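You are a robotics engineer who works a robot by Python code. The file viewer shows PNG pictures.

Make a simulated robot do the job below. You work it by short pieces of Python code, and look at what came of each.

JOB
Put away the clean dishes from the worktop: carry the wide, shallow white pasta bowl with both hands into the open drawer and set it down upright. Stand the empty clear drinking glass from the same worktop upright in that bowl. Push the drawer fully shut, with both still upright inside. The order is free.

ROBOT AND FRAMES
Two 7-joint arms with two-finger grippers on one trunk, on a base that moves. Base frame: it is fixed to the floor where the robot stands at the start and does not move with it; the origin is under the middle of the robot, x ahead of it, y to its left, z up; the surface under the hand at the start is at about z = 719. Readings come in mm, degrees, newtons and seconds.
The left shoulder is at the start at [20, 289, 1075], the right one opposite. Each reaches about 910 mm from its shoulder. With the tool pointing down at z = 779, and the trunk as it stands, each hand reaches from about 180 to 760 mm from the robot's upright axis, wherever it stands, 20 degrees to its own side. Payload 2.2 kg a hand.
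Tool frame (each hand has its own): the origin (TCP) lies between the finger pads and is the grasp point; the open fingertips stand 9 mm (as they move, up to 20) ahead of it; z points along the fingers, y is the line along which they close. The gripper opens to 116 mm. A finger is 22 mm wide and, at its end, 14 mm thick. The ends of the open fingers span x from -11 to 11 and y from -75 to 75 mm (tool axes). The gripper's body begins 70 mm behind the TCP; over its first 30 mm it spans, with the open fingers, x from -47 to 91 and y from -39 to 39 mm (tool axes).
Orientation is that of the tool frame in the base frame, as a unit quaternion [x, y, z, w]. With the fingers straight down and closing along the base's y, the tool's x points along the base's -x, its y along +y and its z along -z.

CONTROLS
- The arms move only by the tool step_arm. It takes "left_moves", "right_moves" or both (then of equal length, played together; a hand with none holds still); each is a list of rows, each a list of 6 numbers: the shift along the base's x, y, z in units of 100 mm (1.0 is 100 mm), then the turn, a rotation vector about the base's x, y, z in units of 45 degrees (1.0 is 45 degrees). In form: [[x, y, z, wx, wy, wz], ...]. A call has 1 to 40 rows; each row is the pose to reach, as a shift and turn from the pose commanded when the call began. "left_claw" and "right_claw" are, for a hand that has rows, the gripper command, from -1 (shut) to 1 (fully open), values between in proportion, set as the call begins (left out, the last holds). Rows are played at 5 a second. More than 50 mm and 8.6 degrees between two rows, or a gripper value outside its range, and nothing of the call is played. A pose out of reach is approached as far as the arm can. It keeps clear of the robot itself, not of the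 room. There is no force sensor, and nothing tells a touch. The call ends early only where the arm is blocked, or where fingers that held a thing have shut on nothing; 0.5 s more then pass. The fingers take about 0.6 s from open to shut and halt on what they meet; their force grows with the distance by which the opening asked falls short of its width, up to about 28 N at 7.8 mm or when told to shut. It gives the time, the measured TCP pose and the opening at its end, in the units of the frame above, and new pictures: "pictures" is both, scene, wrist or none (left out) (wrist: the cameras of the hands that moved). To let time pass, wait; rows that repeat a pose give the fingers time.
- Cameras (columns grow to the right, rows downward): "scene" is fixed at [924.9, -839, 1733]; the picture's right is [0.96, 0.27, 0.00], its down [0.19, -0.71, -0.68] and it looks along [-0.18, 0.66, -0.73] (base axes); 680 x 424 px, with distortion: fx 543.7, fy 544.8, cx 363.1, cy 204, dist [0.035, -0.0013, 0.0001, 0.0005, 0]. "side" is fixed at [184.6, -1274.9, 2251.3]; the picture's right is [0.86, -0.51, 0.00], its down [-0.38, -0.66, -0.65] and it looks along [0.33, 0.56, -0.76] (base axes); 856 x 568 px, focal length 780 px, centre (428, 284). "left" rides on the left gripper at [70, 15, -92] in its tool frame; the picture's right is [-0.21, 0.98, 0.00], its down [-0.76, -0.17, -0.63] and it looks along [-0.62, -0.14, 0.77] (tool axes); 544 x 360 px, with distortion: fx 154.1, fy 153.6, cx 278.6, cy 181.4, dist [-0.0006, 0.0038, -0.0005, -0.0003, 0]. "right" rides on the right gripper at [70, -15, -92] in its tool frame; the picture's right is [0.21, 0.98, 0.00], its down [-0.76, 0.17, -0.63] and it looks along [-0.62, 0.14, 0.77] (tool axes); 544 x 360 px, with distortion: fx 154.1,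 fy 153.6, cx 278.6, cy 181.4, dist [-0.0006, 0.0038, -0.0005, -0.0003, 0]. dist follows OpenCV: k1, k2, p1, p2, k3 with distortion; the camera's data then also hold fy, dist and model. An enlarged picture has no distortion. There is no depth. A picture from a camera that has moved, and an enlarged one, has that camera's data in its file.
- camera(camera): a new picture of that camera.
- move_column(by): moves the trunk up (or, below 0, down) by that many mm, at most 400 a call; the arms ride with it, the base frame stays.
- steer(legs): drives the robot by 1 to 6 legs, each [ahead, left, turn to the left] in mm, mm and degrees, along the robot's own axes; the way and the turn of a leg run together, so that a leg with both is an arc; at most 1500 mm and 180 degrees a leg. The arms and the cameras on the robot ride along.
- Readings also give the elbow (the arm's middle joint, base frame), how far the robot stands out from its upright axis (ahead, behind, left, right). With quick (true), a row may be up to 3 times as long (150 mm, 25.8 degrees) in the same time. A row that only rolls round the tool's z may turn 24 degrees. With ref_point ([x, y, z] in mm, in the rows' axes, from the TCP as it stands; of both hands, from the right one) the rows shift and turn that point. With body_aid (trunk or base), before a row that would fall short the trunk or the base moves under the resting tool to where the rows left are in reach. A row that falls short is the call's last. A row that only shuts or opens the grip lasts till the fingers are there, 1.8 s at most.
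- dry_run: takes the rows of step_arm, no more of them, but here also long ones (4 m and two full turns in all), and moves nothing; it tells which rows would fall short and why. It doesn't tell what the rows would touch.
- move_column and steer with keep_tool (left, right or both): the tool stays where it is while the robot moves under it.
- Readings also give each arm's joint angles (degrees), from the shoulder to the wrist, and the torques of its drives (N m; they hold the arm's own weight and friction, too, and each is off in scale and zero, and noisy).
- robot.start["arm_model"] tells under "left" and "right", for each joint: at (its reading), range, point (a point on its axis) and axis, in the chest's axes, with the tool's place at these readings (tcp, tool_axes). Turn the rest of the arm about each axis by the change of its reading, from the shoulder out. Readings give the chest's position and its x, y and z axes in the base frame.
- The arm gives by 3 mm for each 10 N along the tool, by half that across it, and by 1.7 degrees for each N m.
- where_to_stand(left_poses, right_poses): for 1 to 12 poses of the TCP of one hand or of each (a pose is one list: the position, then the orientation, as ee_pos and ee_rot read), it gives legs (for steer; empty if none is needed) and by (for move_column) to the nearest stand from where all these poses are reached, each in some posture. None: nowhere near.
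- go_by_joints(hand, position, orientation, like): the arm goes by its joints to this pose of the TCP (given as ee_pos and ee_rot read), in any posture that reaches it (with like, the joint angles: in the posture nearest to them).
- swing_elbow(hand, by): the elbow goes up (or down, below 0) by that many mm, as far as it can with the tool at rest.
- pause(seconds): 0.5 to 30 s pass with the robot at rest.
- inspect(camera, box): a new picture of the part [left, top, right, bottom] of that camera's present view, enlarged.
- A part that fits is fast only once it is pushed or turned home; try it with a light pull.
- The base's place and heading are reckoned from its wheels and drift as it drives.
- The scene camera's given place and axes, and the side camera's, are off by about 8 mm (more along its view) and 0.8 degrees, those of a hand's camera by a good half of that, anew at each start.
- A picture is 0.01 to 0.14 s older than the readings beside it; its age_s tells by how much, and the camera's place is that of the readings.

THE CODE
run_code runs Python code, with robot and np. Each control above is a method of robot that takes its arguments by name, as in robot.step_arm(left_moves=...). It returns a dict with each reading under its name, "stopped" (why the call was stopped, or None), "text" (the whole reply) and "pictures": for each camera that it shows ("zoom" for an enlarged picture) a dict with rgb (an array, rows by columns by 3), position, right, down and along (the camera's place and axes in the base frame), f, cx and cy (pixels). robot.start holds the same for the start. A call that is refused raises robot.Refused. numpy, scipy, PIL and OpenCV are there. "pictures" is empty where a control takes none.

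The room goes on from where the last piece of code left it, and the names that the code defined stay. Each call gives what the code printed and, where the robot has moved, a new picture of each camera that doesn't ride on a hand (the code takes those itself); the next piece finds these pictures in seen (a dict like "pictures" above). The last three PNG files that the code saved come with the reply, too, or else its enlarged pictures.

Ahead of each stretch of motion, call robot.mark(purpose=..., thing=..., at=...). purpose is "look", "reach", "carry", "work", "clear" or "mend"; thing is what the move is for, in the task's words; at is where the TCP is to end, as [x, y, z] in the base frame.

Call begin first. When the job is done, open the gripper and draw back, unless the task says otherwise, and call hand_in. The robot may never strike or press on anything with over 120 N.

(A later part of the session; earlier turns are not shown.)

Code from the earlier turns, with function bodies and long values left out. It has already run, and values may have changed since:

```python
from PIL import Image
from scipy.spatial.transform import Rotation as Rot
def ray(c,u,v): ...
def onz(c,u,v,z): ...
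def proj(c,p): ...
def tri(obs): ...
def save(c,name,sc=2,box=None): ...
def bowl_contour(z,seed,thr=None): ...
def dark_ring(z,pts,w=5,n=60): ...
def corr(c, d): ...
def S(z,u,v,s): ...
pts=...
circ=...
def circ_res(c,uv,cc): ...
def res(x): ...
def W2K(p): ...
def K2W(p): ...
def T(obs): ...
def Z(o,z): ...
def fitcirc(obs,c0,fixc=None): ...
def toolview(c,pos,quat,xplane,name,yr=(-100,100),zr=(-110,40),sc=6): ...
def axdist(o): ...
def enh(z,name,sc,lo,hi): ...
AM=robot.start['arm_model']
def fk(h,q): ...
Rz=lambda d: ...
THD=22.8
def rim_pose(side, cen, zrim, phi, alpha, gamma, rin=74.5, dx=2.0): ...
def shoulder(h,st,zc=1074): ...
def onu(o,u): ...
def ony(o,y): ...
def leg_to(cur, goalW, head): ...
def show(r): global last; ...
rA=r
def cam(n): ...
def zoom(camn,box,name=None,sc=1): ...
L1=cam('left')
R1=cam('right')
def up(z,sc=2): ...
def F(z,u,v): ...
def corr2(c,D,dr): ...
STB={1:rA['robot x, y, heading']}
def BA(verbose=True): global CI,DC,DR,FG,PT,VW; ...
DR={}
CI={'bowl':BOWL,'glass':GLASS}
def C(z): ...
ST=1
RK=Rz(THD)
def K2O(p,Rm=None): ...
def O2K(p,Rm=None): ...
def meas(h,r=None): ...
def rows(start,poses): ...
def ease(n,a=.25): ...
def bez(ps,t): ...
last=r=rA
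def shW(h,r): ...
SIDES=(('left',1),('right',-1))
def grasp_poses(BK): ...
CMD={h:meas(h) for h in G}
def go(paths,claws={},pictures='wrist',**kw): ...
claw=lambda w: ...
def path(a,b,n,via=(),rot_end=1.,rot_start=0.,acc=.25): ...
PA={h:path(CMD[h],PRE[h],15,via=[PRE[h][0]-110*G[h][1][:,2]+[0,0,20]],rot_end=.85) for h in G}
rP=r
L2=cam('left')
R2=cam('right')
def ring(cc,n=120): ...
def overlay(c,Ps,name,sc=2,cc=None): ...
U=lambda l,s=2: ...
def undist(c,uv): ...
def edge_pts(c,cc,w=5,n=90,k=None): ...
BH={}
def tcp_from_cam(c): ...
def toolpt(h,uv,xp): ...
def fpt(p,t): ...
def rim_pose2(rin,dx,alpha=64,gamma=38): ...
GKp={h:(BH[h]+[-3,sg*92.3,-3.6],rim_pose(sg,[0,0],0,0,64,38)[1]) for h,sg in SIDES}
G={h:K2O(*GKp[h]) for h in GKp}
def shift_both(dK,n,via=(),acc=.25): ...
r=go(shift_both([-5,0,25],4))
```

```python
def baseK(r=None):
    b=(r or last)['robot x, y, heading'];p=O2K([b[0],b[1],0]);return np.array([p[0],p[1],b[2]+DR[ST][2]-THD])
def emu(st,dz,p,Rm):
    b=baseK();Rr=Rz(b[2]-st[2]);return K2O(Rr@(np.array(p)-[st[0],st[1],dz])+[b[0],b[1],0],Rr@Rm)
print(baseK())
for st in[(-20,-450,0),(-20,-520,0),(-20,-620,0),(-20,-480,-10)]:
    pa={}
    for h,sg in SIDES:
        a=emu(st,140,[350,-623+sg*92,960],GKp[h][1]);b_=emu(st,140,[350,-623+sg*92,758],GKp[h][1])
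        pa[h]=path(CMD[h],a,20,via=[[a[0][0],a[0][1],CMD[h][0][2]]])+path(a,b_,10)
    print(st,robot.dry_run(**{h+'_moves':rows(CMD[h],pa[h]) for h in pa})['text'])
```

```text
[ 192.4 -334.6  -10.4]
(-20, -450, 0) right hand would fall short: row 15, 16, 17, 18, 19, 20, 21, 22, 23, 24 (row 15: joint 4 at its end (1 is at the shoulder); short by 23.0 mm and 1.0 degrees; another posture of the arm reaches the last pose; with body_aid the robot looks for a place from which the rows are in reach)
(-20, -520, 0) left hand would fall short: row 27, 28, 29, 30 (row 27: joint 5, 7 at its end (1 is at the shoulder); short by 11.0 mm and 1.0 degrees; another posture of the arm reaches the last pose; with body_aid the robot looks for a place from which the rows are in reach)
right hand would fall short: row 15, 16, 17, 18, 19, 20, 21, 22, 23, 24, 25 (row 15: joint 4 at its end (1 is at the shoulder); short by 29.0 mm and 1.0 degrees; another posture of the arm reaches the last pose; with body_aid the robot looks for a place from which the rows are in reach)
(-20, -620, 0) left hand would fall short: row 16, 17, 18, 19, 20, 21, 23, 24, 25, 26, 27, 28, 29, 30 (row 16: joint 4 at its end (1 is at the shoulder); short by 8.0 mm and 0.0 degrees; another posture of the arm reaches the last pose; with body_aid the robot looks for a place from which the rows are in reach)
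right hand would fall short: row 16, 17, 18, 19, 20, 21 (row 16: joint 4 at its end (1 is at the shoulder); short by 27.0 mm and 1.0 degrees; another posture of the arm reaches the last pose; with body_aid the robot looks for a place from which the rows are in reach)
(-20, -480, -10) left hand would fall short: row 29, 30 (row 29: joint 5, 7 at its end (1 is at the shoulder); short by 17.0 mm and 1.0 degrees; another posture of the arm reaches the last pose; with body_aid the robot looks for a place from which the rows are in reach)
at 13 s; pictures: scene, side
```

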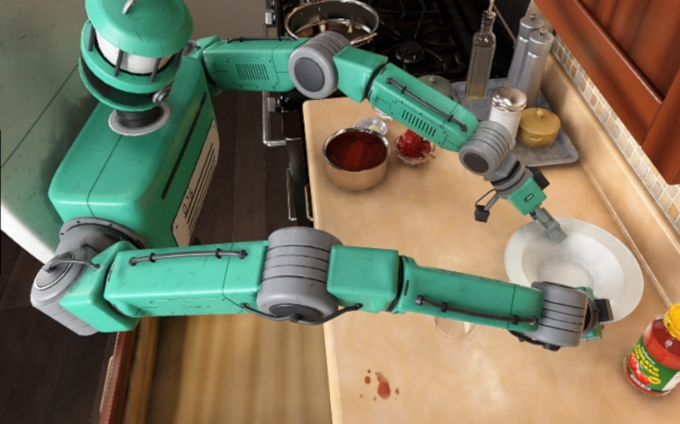

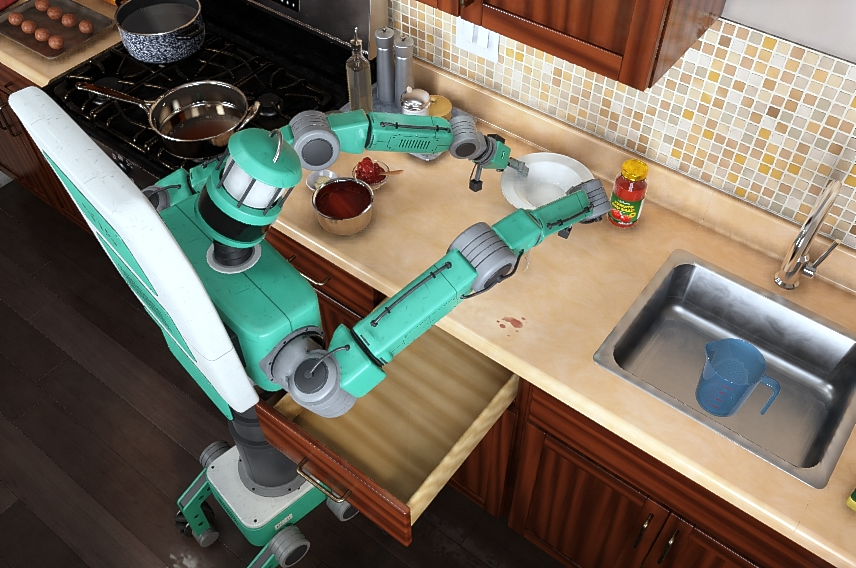

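```python
def jac(h,q):
    m=AM[h];Rm=np.eye(3);t=np.zeros(3);P=[];A=[]
    for i in range(7):
        p=np.array(m['point'][i]);a=np.array(m['axis'][i]);a=a/np.linalg.norm(a)
        P.append(Rm@p+t);A.append(Rm@a)
        Ri=Rot.from_rotvec(a*np.radians(q[i]-m['at'][i])).as_matrix();t=Rm@(p-Ri@p)+t;Rm=Rm@Ri
    tc=Rm@np.array(m['tcp'])+t;P=np.array(P);A=np.array(A)
    return tc,Rm@np.array(m['tool_axes']).T,np.vstack([np.cross(A,tc-P).T/1000,A.T]),P
def ik(h,q,p,Rm,it=20):
    q=np.array(q,float)
    for _ in range(it):
        tc,Rc,J,P=jac(h,q);e=np.r_[(p-tc)/1000,Rot.from_matrix(Rm@Rc.T).as_rotvec()]
        if np.linalg.norm(e)<1e-5:break
        q+=np.degrees(J.T@np.linalg.solve(J@J.T+1e-5*np.eye(6),e))
    return q,np.linalg.norm(e)
def tochest(st,zc,p,Rm): return Rz(-st[2])@(np.array(p)-[st[0],st[1],zc])-[8,-2,-6],Rz(-st[2])@Rm
def track(h,q,poses):
    out=[]
    for p,Rm in poses: q,e=ik(h,q,p,Rm);out.append(q)
    return np.array(out)
def swing(h,q,deg):
    p,Rm,J,P=jac(h,q);sg=1 if h=='left' else -1
    for _ in range(int(abs(deg))):
        _,_,J,P=jac(h,q);n=np.linalg.svd(J)[2][-1];ax=P[5]-P[1];ax/=np.linalg.norm(ax)
        w=(J[3:,:3]@n[:3])@ax;q=q+n/w*(-sg)*np.sign(deg);q,_=ik(h,q,p,Rm)
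    return q
bA=baseK()
for h,sg in SIDES:
    q=track(h,rA[h+'_joint angles'],[tochest(bA,1074,*O2K(*pp)) for pp in PA[h]]);print(h,'model',q[-1],'real',rP[h+'_joint angles'])
def sim(st,zc,sw,ub=360,verbose=False):
    out={}
    for h,sg in SIDES:
        q=swing(h,np.array(last[h+'_joint angles']),sw)
        a0=tochest(bA,1074,*O2K(*CMD[h]));a1=(a0[0]+[-60,0,120+1074-max(zc,1074)],a0[1])
        a2=tochest(st,zc,[ub,-623+sg*92,900],GKp[h][1]);a3=tochest(st,zc,[ub,-623+sg*92,758],GKp[h][1])
        Q=track(h,q,path(a0,a1,10)+path(a1,a2,40,via=[[a2[0][0],a2[0][1],a1[0][2]]])+path(a2,a3,15));out[h]=Q
        print(st,zc,sw,h,'end',Q[-1].round(),'min|q6| %.0f maxq4 %.0f q5 %.0f..%.0f q7 %.0f..%.0f q2min %.0f'%(np.abs(Q[:,5]).min(),Q[:,3].max(),Q[:,4].min(),Q[:,4].max(),Q[:,6].min(),Q[:,6].max(),Q[:,1].min()))
    return out
for st in[(-100,-500,0),(-100,-620,0)]:
    for sw in(0,30,60): sim(st,1074,sw)
```

```text
left model [122.  -18.9  18.9  50.8 -21.9 -26.1  58.4] real [123.6, -19.2, 17.6, 53.2, -18.6, -24.1, 56.5]
right model [118.3   9.8  10.3  47.7  27.  -42.  -24.5] real [120.3, 10.4, 11.4, 50.7, 25.0, -40.0, -23.7]
(-100, -500, 0) 1074 0 left end [136. -48.  16. 115.  -2.  37.  65.] min|q6| 1 maxq4 122 q5 -18..-2 q7 54..65 q2min -48
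(-100, -500, 0) 1074 0 right end [114.  37.  25. 131.  -1.  41. -23.] min|q6| 1 maxq4 138 q5 -1..27 q7 -25..-17 q2min 7
(-100, -500, 0) 1074 30 left end [146. -76.   5. 115. -22.  44. 113.] min|q6| 3 maxq4 122 q5 -69..-22 q7 67..122 q2min -76
(-100, -500, 0) 1074 30 right end [122.  12.   7. 131. -21.  47.  18.] min|q6| 1 maxq4 138 q5 -22..-15 q7 -5..24 q2min 12
(-100, -500, 0) 1074 60 left end [  98.    7.   54.  115. -152.  -59.  148.] min|q6| 48 maxq4 122 q5 -152..-88 q7 71..148 q2min -9
(-100, -500, 0) 1074 60 right end [  97.   53.   48.  131. -166.  -43.  126.] min|q6| 38 maxq4 138 q5 -166..-53 q7 8..126 q2min 22
(-100, -620, 0) 1074 0 left end [127. -26.   9. 126. -10.  49.  48.] min|q6| 0 maxq4 134 q5 -18..-10 q7 48..56 q2min -26
(-100, -620, 0) 1074 0 right end [114.  11.  30. 127.   9.  49.  -7.] min|q6| 0 maxq4 134 q5 9..33 q7 -21..-7 q2min 7
(-100, -620, 0) 1074 30 left end [128. -50.  -5. 126. -19.  56.  80.] min|q6| 1 maxq4 134 q5 -74..-19 q7 67..114 q2min -50
(-100, -620, 0) 1074 30 right end [124. -15.  14. 127.  -6.  48.  33.] min|q6| 0 maxq4 134 q5 -19..-6 q7 -5..36 q2min -15
(-100, -620, 0) 1074 60 left end [  94.   30.   54.  126. -161.  -57.  137.] min|q6| 48 maxq4 134 q5 -161..-88 q7 71..137 q2min -9
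(-100, -620, 0) 1074 60 right end [ 100.   27.   47.  127. -163.  -54.  145.] min|q6| 33 maxq4 134 q5 -163..-53 q7 8..145 q2min 22
at 13 s; pictures: none, as the robot has not moved
```

```python
def sim2(st,dz,ub=360,dry=True):
    pa={}
    for h,sg in SIDES:
        q=np.array(last[h+'_joint angles'])
        a=emu(st,dz,[ub,-623+sg*92,900],GKp[h][1]);b_=emu(st,dz,[ub,-623+sg*92,758],GKp[h][1])
        v1=emu(st,dz,[ub+230,-623+sg*92,CMD[h][0][2]+dz],GKp[h][1])[0];v2=emu(st,dz,[ub,-623+sg*92,CMD[h][0][2]+dz-20],GKp[h][1])[0]
        pa[h]=path(CMD[h],a,30,via=[v1,v2],rot_end=.6)+path(a,b_,8)
        Q=track(h,q,[tochest(bA,1074,*O2K(*pp)) for pp in pa[h]])
        print(st,dz,h,'end',Q[-1].round(),'maxq4 %.0f q5 %.0f..%.0f q7 %.0f..%.0f q2min %.0f q1max %.0f step %.1f'%(Q[:,3].max(),Q[:,4].min(),Q[:,4].max(),Q[:,6].min(),Q[:,6].max(),Q[:,1].min(),Q[:,0].max(),np.abs(np.diff(Q,axis=0)).max()))
    if dry: print('   ',robot.dry_run(**{h+'_moves':rows(CMD[h],pa[h]) for h in pa})['text'][:230])
for st in[(-60,-623,0),(-60,-700,0),(-60,-623,-10),(-60,-560,-10),(-60,-700,-10)]:
    sim2(st,130)
```

```text
(-60, -623, 0) 130 left end [102. -31.   1. 118.  -3.  62.  44.] maxq4 137 q5 -21..-3 q7 44..54 q2min -31 q1max 151 step 6.9
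(-60, -623, 0) 130 right end [ 92.   9.  28. 118.  -2.  60.  -6.] maxq4 137 q5 -2..32 q7 -22..-6 q2min 7 q1max 143 step 6.6
    every row is in reach
(-60, -700, 0) 130 left end [100. -11.   1. 121. -15.  65.  32.] maxq4 141 q5 -25..-15 q7 32..54 q2min -21 q1max 150 step 6.9
(-60, -700, 0) 130 right end [ 95.  -9.  27. 112.   8.  59.   4.] maxq4 130 q5 8..36 q7 -21..4 q2min -9 q1max 143 step 6.0
    every row is in reach
(-60, -623, -10) 130 left end [ 99. -26.  -2. 124.  -0.  71.  47.] maxq4 145 q5 -20..-0 q7 47..55 q2min -26 q1max 154 step 7.1
(-60, -623, -10) 130 right end [ 91.   3.  33. 110.  -1.  51. -12.] maxq4 128 q5 -1..32 q7 -21..-12 q2min 2 q1max 139 step 5.5
    left hand would fall short: row 23, 24, 25 (row 23: joint 4 at its end (1 is at the shoulder); short by 9.0 mm and 0.0 degrees; another posture of the arm reaches the last pose; with body_aid the robot looks for a place from which
(-60, -560, -10) 130 left end [102. -42.  -3. 119.   8.  62.  57.] maxq4 139 q5 -19..8 q7 54..61 q2min -42 q1max 155 step 7.1
(-60, -560, -10) 130 right end [ 89.  17.  34. 113.  -7.  47. -19.] maxq4 132 q5 -7..30 q7 -25..-19 q2min 6 q1max 139 step 5.9
    every row is in reach
(-60, -700, -10) 130 left end [ 97.  -4.  -2. 127. -13.  75.  33.] maxq4 149 q5 -24..-13 q7 33..55 q2min -21 q1max 155 step 7.0
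(-60, -700, -10) 130 right end [ 94. -14.  30. 105.   8.  51.  -2.] maxq4 122 q5 8..35 q7 -21..-2 q2min -14 q1max 141 step 5.3
    left hand would fall short: row 22, 23, 24, 25, 26, 27, 28, 29, 30, 31, 32 (row 22: joint 4 at its end (1 is at the shoulder); short by 26.0 mm and 0.0 degrees; another posture of the arm reaches the last pose; with body_aid the r
at 13 s; pictures: scene, side
```

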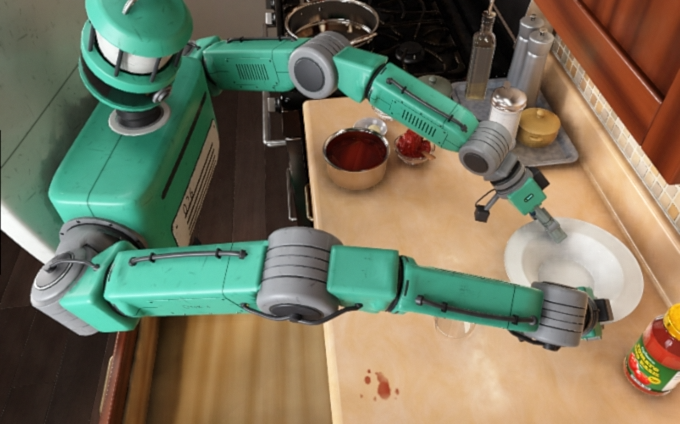

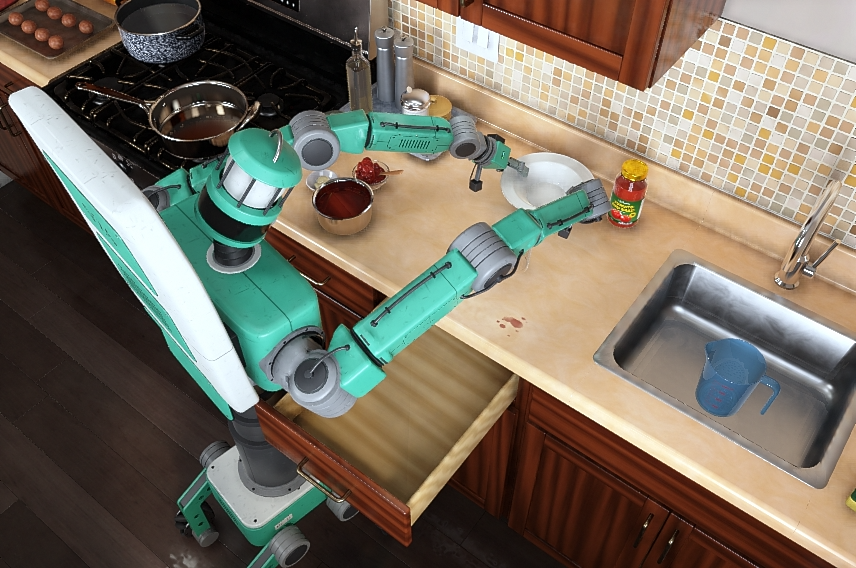

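```python
GK=W2K(CI['glass'][:3])
for st in[(-80,-600,-10.4),(-80,-630,-10.4),(-100,-630,-10.4),(-100,-660,-10.4)]:
    sim2(st,170,ub=370)
    print('   glass dist',[np.linalg.norm((shoulder(h,st)-GK)[:2]).round() for h,_ in SIDES])
```

```text
(-80, -600, -10.4) 170 left end [ 94. -26.  -4. 113.   1.  64.  47.] maxq4 137 q5 -20..1 q7 47..55 q2min -27 q1max 151 step 7.0
(-80, -600, -10.4) 170 right end [ 84.   8.  35. 101.  -5.  44. -16.] maxq4 123 q5 -5..31 q7 -22..-16 q2min 2 q1max 137 step 5.3
    every row is in reach
   glass dist [np.float64(825.0), np.float64(883.0)]
(-80, -630, -10.4) 170 left end [ 93. -19.  -3. 115.  -3.  67.  43.] maxq4 140 q5 -21..-3 q7 43..55 q2min -21 q1max 151 step 7.0
(-80, -630, -10.4) 170 right end [ 85.   1.  33.  99.  -2.  45. -13.] maxq4 121 q5 -2..32 q7 -21..-13 q2min -1 q1max 137 step 5.1
    every row is in reach
   glass dist [np.float64(813.0), np.float64(891.0)]
(-100, -630, -10.4) 170 left end [ 94. -17.  -3. 113.  -5.  64.  42.] maxq4 137 q5 -21..-5 q7 42..54 q2min -21 q1max 149 step 6.7
(-100, -630, -10.4) 170 right end [ 85.   2.  34.  96.  -2.  42. -14.] maxq4 117 q5 -2..32 q7 -21..-14 q2min -2 q1max 136 step 5.0
    every row is in reach
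   glass dist [np.float64(831.0), np.float64(910.0)]
(-100, -660, -10.4) 170 left end [ 93. -10.  -3. 114.  -9.  66.  38.] maxq4 138 q5 -23..-9 q7 38..54 q2min -21 q1max 149 step 6.7
(-100, -660, -10.4) 170 right end [ 86.  -5.  32.  94.   1.  42. -11.] maxq4 115 q5 1..33 q7 -21..-11 q2min -5 q1max 136 step 5.1
    every row is in reach
   glass dist [np.float64(820.0), np.float64(919.0)]
at 13 s; pictures: scene, side
```

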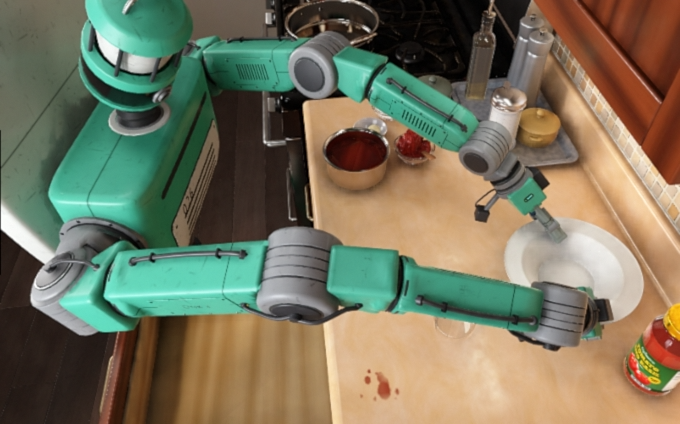

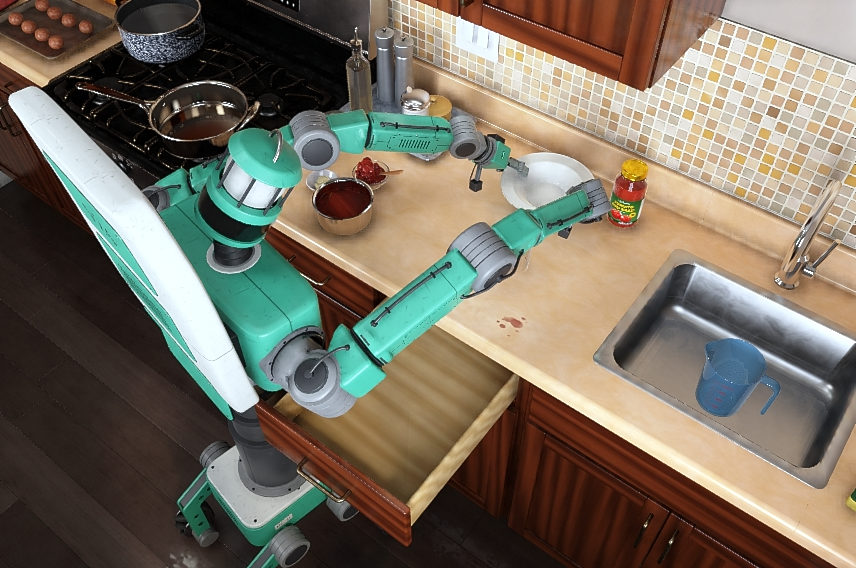

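```python
rL=last;pl=rL['pictures']
r=robot.move_column(by=170);show(r)
a,b_=cam('left'),cam('right')
Image.fromarray(np.vstack([np.hstack([pl['left']['rgb'],pl['right']['rgb']]),np.hstack([a['rgb'],b_['rgb']])])).save('w.png')
```

```text
stopped None t 15.5
left K [ 952.9 -533.2 1149.6] w 24.0 q [114.8, -20.2, 19.1, 39.2, -21.6, -29.4, 56.6] tq [27.37, 7.47, -1.32, -7.84, -1.06, 0.39, -0.71] elbowK [ 558.1 -245.8 1358.8]
right K [ 949.6 -714.8 1146.9] w 24.6 q [115.0, 7.7, 11.0, 43.1, 27.5, -42.1, -22.3] tq [29.52, 1.39, 0.82, -12.37, -0.5, 1.78, -0.46] elbowK [ 486.8 -726.1 1368.8]
base [307.6, -232.9, 11.9] K [ 193.3 -333.9  -10.9] chest [318.4, -233.4, 1245.2] [-388.0, 102.0]
at 16 s; pictures: scene, side, w.png
```

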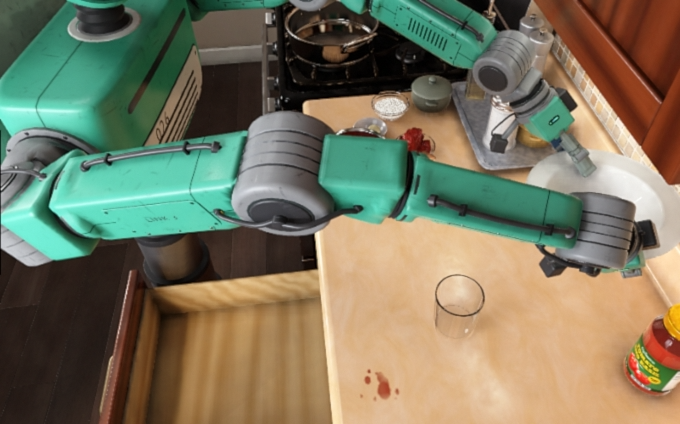

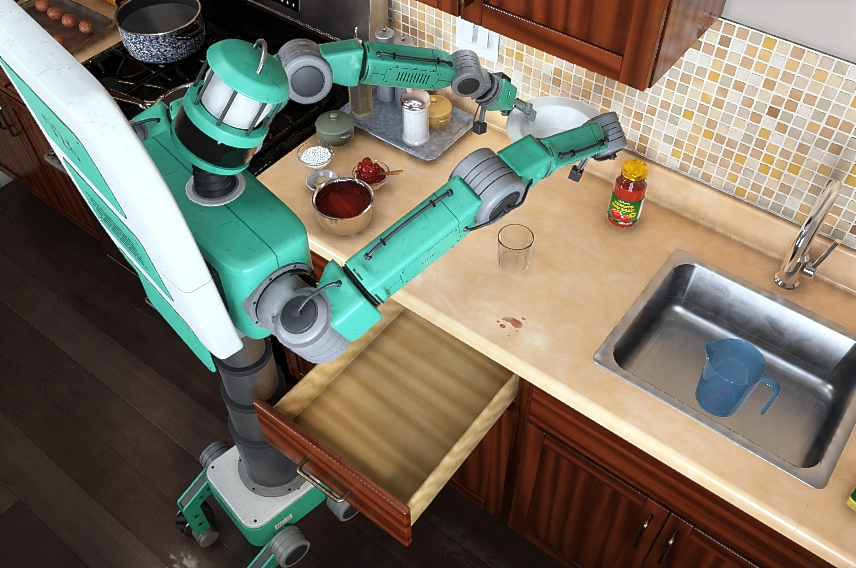

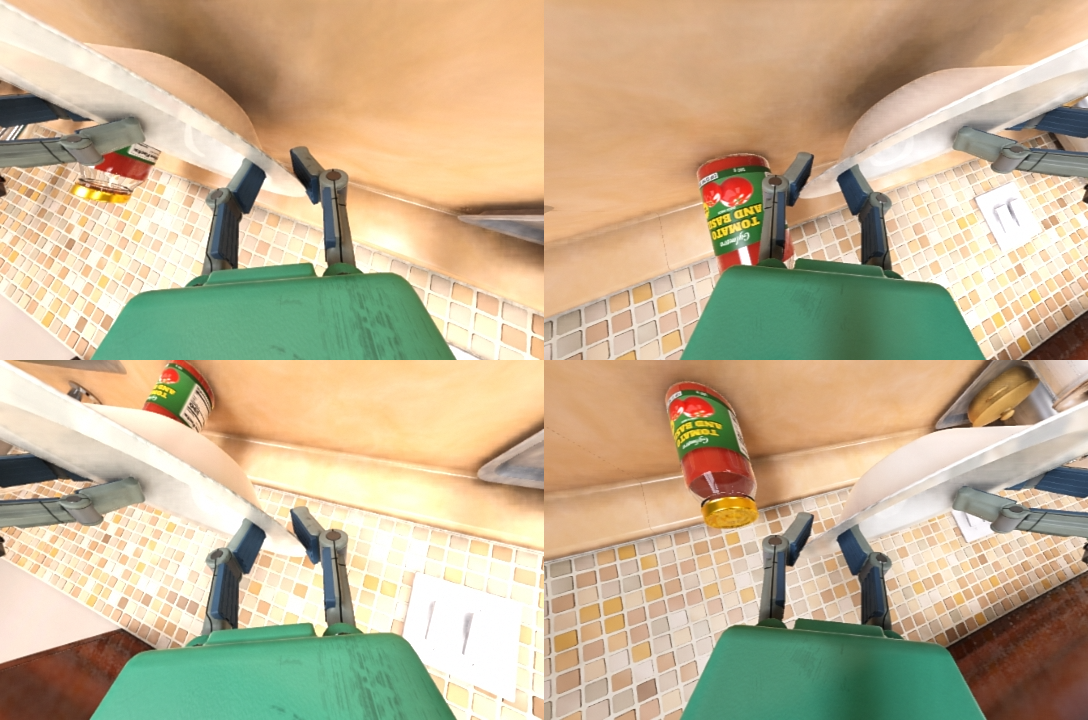

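```python
cur=last['robot x, y, heading']
m1=K2O([60,-322,0]);m2=K2O([-80,-640,0])
legs=[leg_to(cur,m1,cur[2]),leg_to([m1[0],m1[1],cur[2]],m2,cur[2])];print(legs)
r=robot.steer(legs=legs);show(r);rB=r
L3,R3=cam('left'),cam('right');save(L3,'l2.png');save(R3,'r2.png')
```

```text
[[-132.38142063434054, -11.464174081488476, 0.0], [-80.38708382246783, -338.02650303566355, 0.0]]
stopped None t 19.3
left K [ 682.3 -842.4 1150.2] w 24.0 q [115.3, -20.1, 19.1, 40.1, -21.4, -28.8, 56.9] tq [26.12, 5.99, -1.23, -8.63, -1.27, 0.2, -0.72] elbowK [ 289.1 -554.8 1364.1]
right K [  679.9 -1024.4  1150. ] w 24.6 q [115.4, 7.6, 10.9, 43.3, 27.4, -42.1, -22.2] tq [28.99, 1.49, 1.25, -11.91, -0.68, 1.91, -0.72] elbowK [  218.3 -1038.2  1373. ]
base [179.1, -621.4, 11.9] K [ -75.7 -642.2  -10.9] chest [191.2, -624.1, 1244.4] [-388.0, 102.0]
at 19 s; pictures: scene, side, l2.png, r2.png
```

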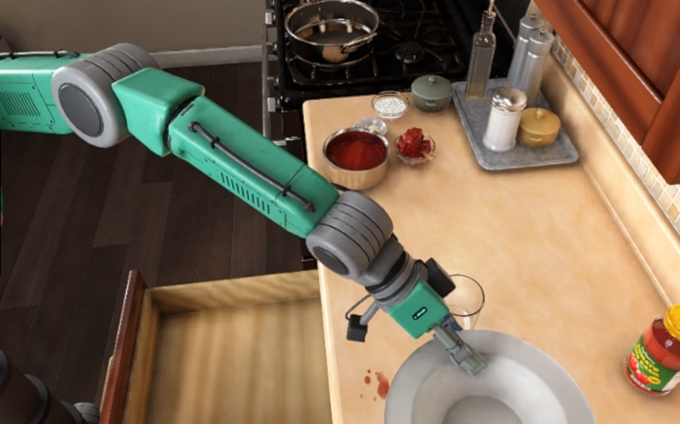

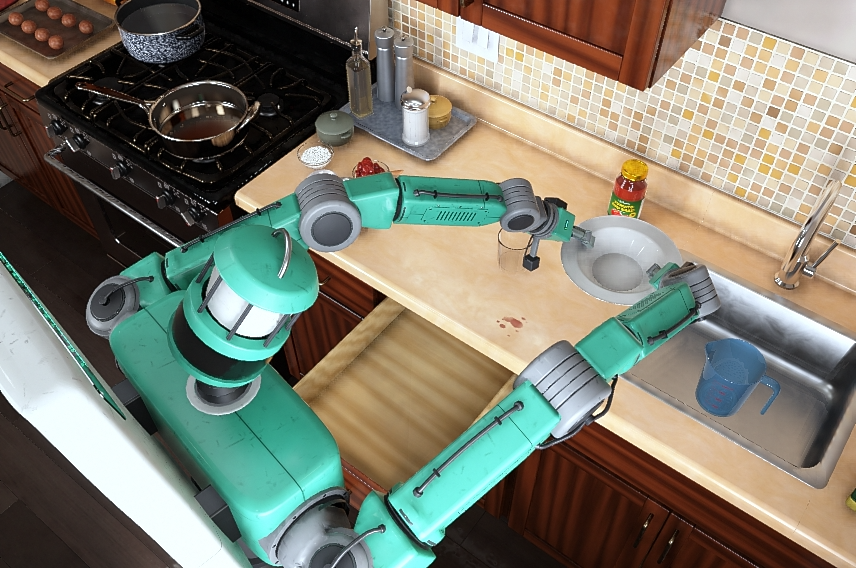

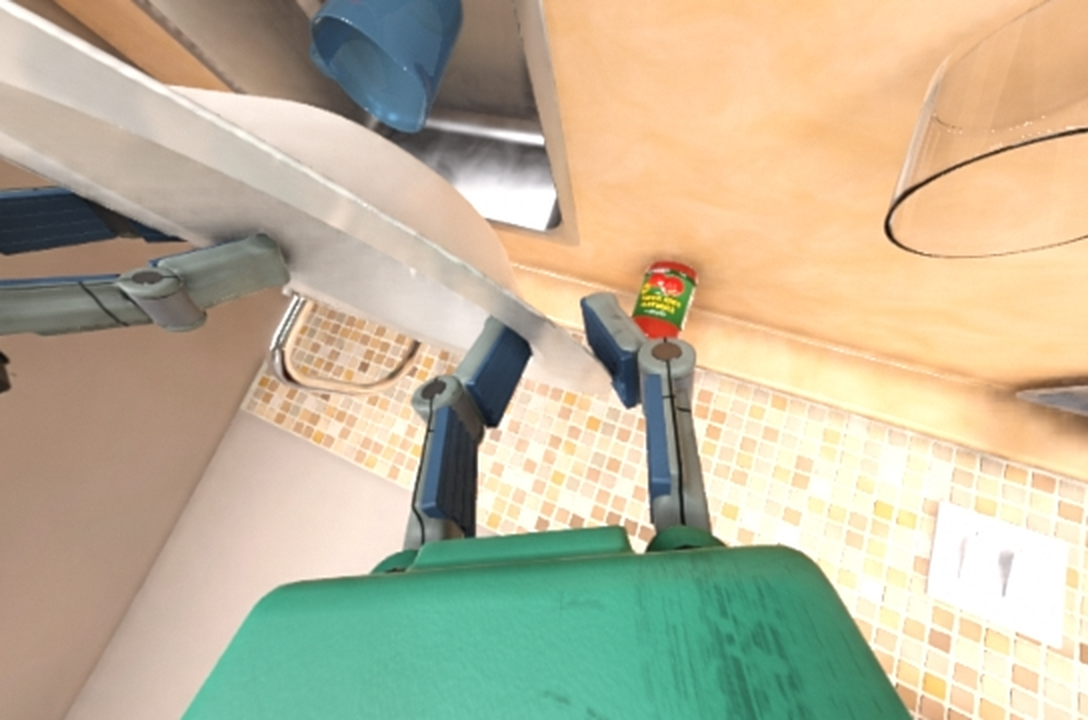

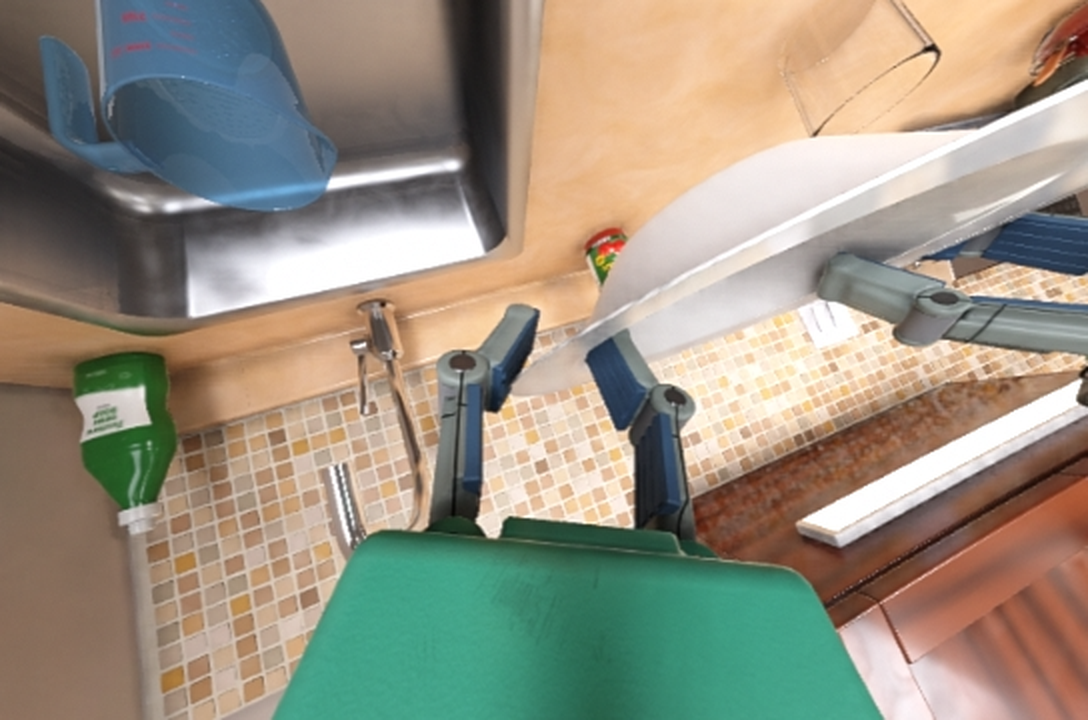

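```python
STB[2]=rB['robot x, y, heading'];L3['st']=R3['st']=2
pts['sw1']=[S(R1,852,584,2),S(R2,846,387,2),S(L3,939,502,2)]
pts['sw2']=[S(L1,853,500,2),S(R1,929,588,2),S(R2,920,364,2),S(L3,1069,543,2)]
pts['sw3']=[S(L1,952,630,2),S(R1,1009,695,2),S(R2,970,457,2),S(L3,1062,646,2)]
pts['sw4']=[S(R1,911,692,2),S(R2,893,493,2),S(L3,929,595,2)]
circ['glass']=circ['glass'][:5]+[(L3,U([(887,225),(910,189),(980,156),(1080,130),(910,251),(980,257),(1080,241)])),(R3,U([(938,54),(905,62),(860,93),(820,130),(910,90),(870,121)]))]
BA()
ST=2
q1=zoom('side',[545,205,700,315]);q2=zoom('scene',[370,290,610,424])
mid=O2K((np.array(rB['left_ee_pos'])+rB['right_ee_pos'])/2);print('hands mid',mid)
b0=np.r_[K2W(mid+[4,0,3]),114.6]
overlay(q1,[ring(b0)],'o1.png',1.3);overlay(q2,[ring(b0)],'o2.png',1.5)
```

```text
cost 45.59205604422055 688
scene [  0.14  -8.12 -17.51   0.16  -0.26   0.18] [2.69 3.07 2.33 0.17 0.15 0.15]
side [ 0.73 -1.06  0.07  0.08 -0.7  -0.44] [3.91 3.66 3.98 0.12 0.14 0.16]
left [ 1.73  0.66  5.16  0.21 -0.06 -0.18] [0.25 0.5  1.22 0.12 0.11 0.05]
right [-2.17 -2.89 -3.48 -0.1  -0.45 -0.04] [0.3  0.51 1.32 0.12 0.13 0.06]
drift {1: array([-0.19, -0.53,  0.46]), 2: array([-0.81, -0.91,  0.65])} {1: array([1.47, 1.91, 0.16]), 2: array([2.27, 4.  , 0.31])}
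fing [ 10.59  64.3    8.54  50.93 -28.89  12.08  59.87 -36.38  10.24  51.03
 -38.3   10.5   53.33 -40.58]
A [ 580.2 -745.5  913.5] [1.7 1.2 1.1]
B [ 584.4 -730.6  913.5] [1.7 1.2 1.1]
C [ 624.1 -770.2  913.5] [1.8 1.2 1.1]
D [ 566.7 -770.   913.5] [1.7 1.2 1.1]
spoon [ 777.3 -310.5  980.9] [2.1 2.3 2.4]
knob [836.6 -32.3 984.8] [2.5 4.5 3.3]
dfl_L [ 169.1 -452.2  727.5] [2.9 3.3 7.7]
dfl_R [ 170.7 -798.   719.8] [2.9 4.7 7.9]
dtop_L [ 167.5 -447.5  808.1] [2.2 2.  4. ]
dtop_R [ 168.9 -799.3  807.1] [2.5 4.1 6.1]
front_L [ 140.  -423.4  853.6] [1.8 1.8 3.1]
front_R [ 141.5 -825.8  851.5] [2.  2.2 3.2]
sw1 [1151.3 -325.6 1097.8] [ 8.2 18.1  4.7]
sw2 [1146.5 -196.8 1100.5] [4.9 8.3 3.7]
sw3 [1145.2 -199.6 1228.9] [4.5 6.2 2.5]
sw4 [1148.4 -329.9 1229.6] [ 6.  12.6  4. ]
bowl [ 960.3 -616.6  957.8] 114.7 [1.9 1.4 0.7 0.3]
glass [ 742.1 -663.7 1004.4] 38.9 [1.7 1.2 0.8 0.2]
hands mid [ 683.2 -925.4 1150.1]
at 19 s; pictures: o1.png, o2.png
```

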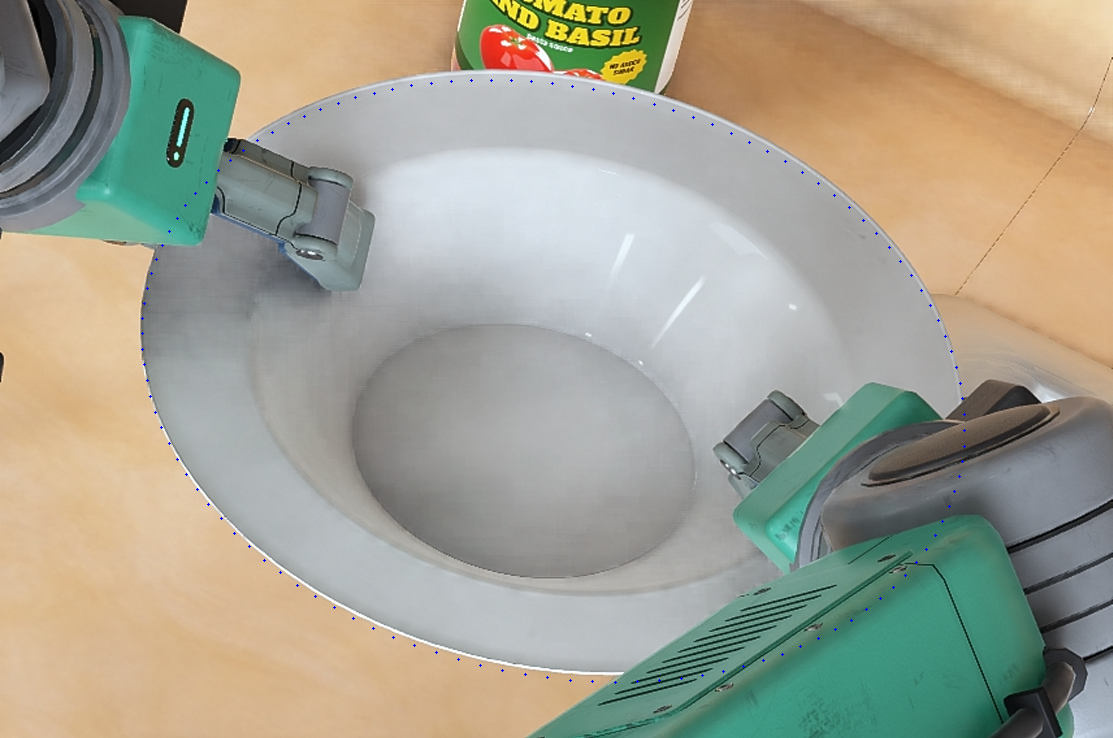

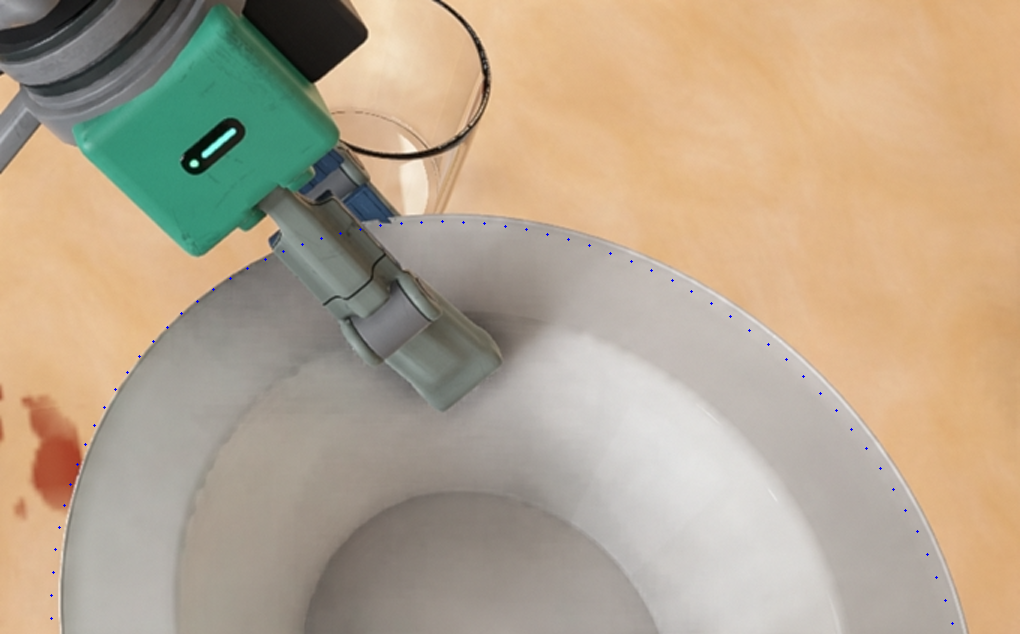

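```python
CMD={h:meas(h,rB) for h in('left','right')}
tg=np.array([358,-623.5,855]);dK=tg-mid
pa=shift_both(dK,28,via=[[-190,220,-20],[dK[0],dK[1],-110]])
d=robot.dry_run(**{h+'_moves':rows(CMD[h],pa[h]+[(pa[h][-1][0]-[0,0,k*20],pa[h][-1][1]) for k in range(1,6)]) for h in pa});print(d['text'])
bB=baseK()
for h in pa:
    Q=track(h,last[h+'_joint angles'],[tochest(bB,1244,*O2K(*pp)) for pp in pa[h]]);print(h,Q.min(0),Q.max(0),np.abs(np.diff(Q,axis=0)).max(0))
print([(O2K((a[0]+b_[0])/2)).round().tolist() for a,b_ in zip(pa['left'],pa['right'])][::2])
if d['text'].startswith('every row'):
    r=go(pa);rD=r
    save(r['pictures']['left'],'l2.png');save(r['pictures']['right'],'r2.png')
```

```text
every row is in reach
left [108.1 -24.3  -3.3  36.6 -21.4 -31.1  51.6] [148.6 -15.3  19.  139.4  -6.3  70.5  63.8] [5.7 1.2 1.5 8.1 1.6 5.9 1.3]
right [ 95.3   6.4  10.7  39.3   7.5 -44.6 -30.3] [134.1  12.6  43.1 121.4  32.9  48.6 -20.7] [4.3 1.1 2.8 6.9 2.9 5.4 1.3]
[[682.0, -924.0, 1150.0], [671.0, -912.0, 1149.0], [650.0, -888.0, 1146.0], [617.0, -852.0, 1140.0], [579.0, -812.0, 1130.0], [540.0, -773.0, 1117.0], [500.0, -736.0, 1099.0], [462.0, -703.0, 1074.0], [426.0, -673.0, 1042.0], [395.0, -649.0, 1001.0], [373.0, -633.0, 952.0], [362.0, -626.0, 905.0], [358.0, -624.0, 873.0], [358.0, -624.0, 857.0]]
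stopped None t 26.1
left K [ 358.8 -534.   857. ] w 22.4 q [106.9, -6.5, 5.3, 131.7, -8.1, 70.5, 33.2] tq [17.41, 0.76, -1.17, 1.6, 0.17, 0.81, -0.85] elbowK [ 340.1 -470.3 1318.8]
right K [ 356.2 -715.7  855.6] w 24.0 q [94.9, 6.3, 40.7, 114.1, 6.8, 49.7, -20.0] tq [20.03, -0.22, 8.93, 1.61, -1.15, 0.85, -0.67] elbowK [  246.8 -1019.6  1253.8]
base [182.6, -623.7, 12.1] K [ -73.4 -645.7  -10.7] chest [185.8, -619.6, 1243.4] [-388.0, 102.0]
left err [-2.7  2.1  1.9] [-1.2 -0.7  0.2]
right err [-3.   2.2  0.7] [ 0.6  0.3 -0.1]
at 26 s; pictures: scene, side, l2.png, r2.png
```

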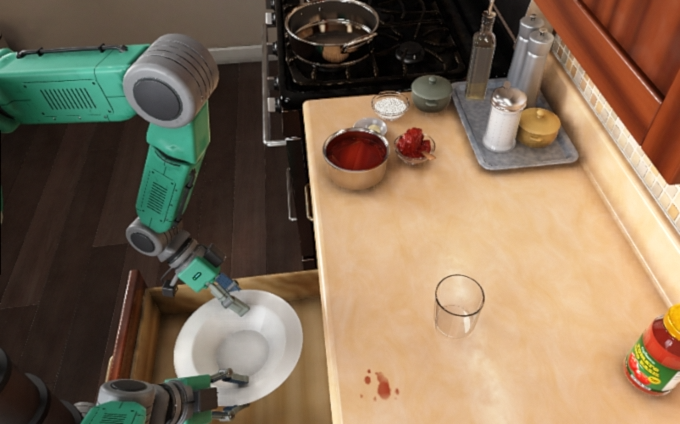

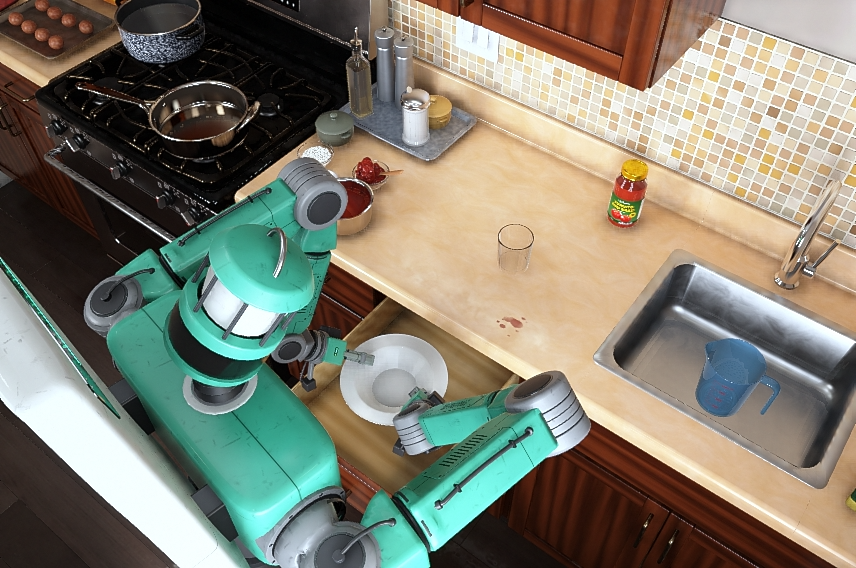

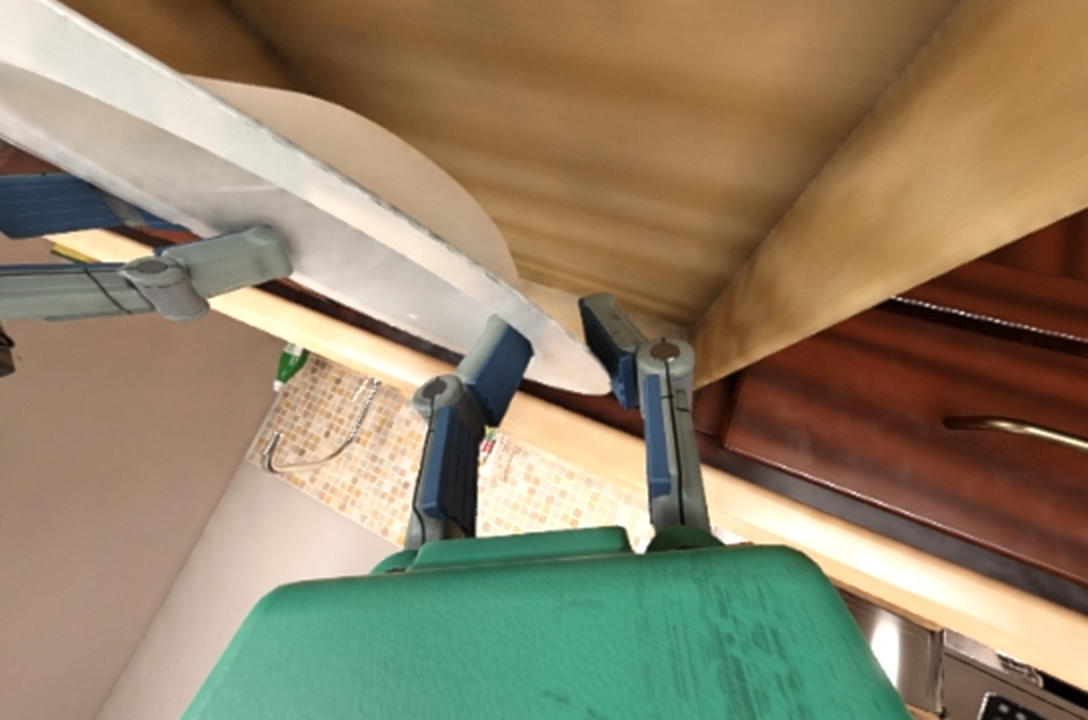

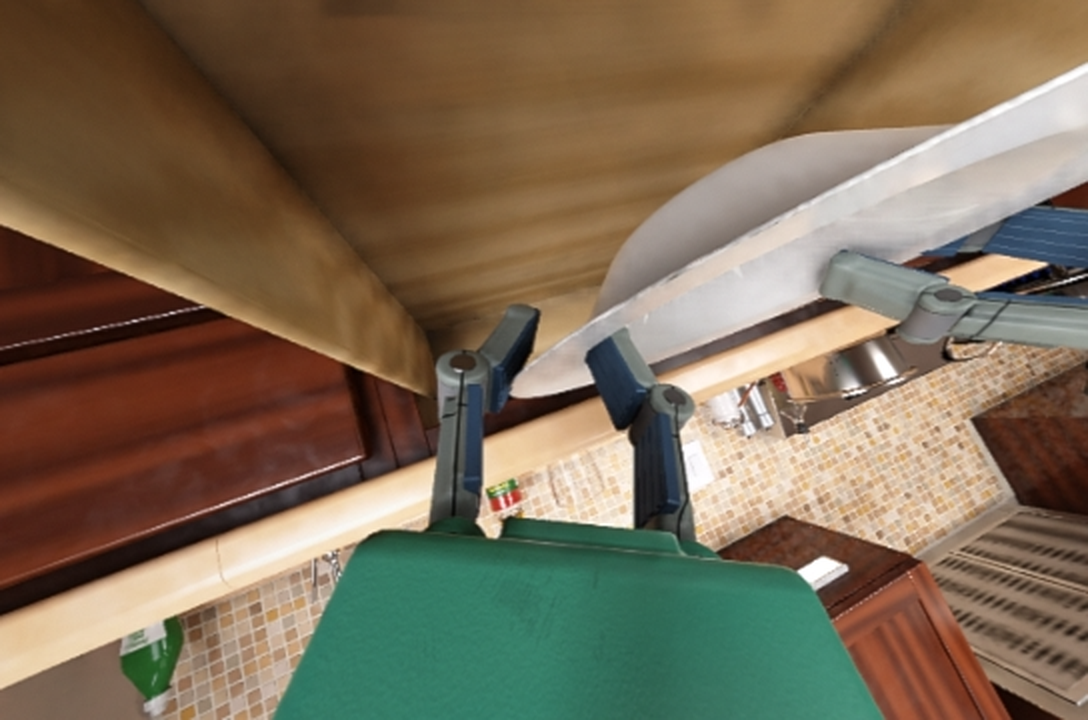

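```python
L4,R4=r['pictures']['left'],r['pictures']['right']
print('L floor',[Z(S(L4,*p,2),719) for p in[(960,3),(800,195),(700,318)]],'top',[Z(S(L4,*p,2),808) for p in[(1087,198),(900,292),(697,388)]])
print('R floor',[Z(S(R4,*p,2),719) for p in[(140,0),(300,185),(425,335)]],'top',[Z(S(R4,*p,2),808) for p in[(0,224),(200,305),(434,399)]])
print('far lines',[Z(S(L4,*p,2),719) for p in[(232,3),(298,88)]],[Z(S(R4,*p,2),719) for p in[(900,10),(790,130)]])
for h in('left','right'): print(h,O2K(meas(h)[0]),O2K(tcp_from_cam(r['pictures'][h])[0]))
k1=zoom('right',[150,160,290,260],'k1.png',2);k1['st']=2
k2=zoom('left',[260,130,400,250],'k2.png',2);k2['st']=2
k3=zoom('scene',[120,240,340,424]);mid=O2K((np.array(r['left_ee_pos'])+r['right_ee_pos'])/2)
overlay(k3,[ring(np.r_[K2W(mid+[4,0,3]),114.6])],'o2.png',1.7)
```

```text
L floor [array([ 337.4, -448.3,  719. ]), array([ 413.1, -448.7,  719. ]), array([ 602.2, -448.5,  719. ])] top [array([ 310.7, -440.4,  808. ]), array([ 346. , -438.9,  808. ]), array([ 552.6, -439.1,  808. ])]
R floor [array([ 327.8, -800. ,  719. ]), array([ 395.6, -799.8,  719. ]), array([ 648.9, -801.7,  719. ])] top [array([ 305.5, -810.1,  808. ]), array([ 340.1, -810.5,  808. ]), array([ 620.6, -808.4,  808. ])]
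far lines [array([ 355.8, -794.7,  719. ]), array([ 403.1, -805.7,  719. ])] [array([ 345.1, -450.2,  719. ]), array([ 418.1, -447.5,  719. ])]
left [ 356.5 -529.6  857. ] [ 356.7 -528.7  856.3]
right [ 355.9 -711.4  855.6] [ 357.5 -711.6  854.3]
at 26 s; pictures: k1.png, k2.png, o2.png
```

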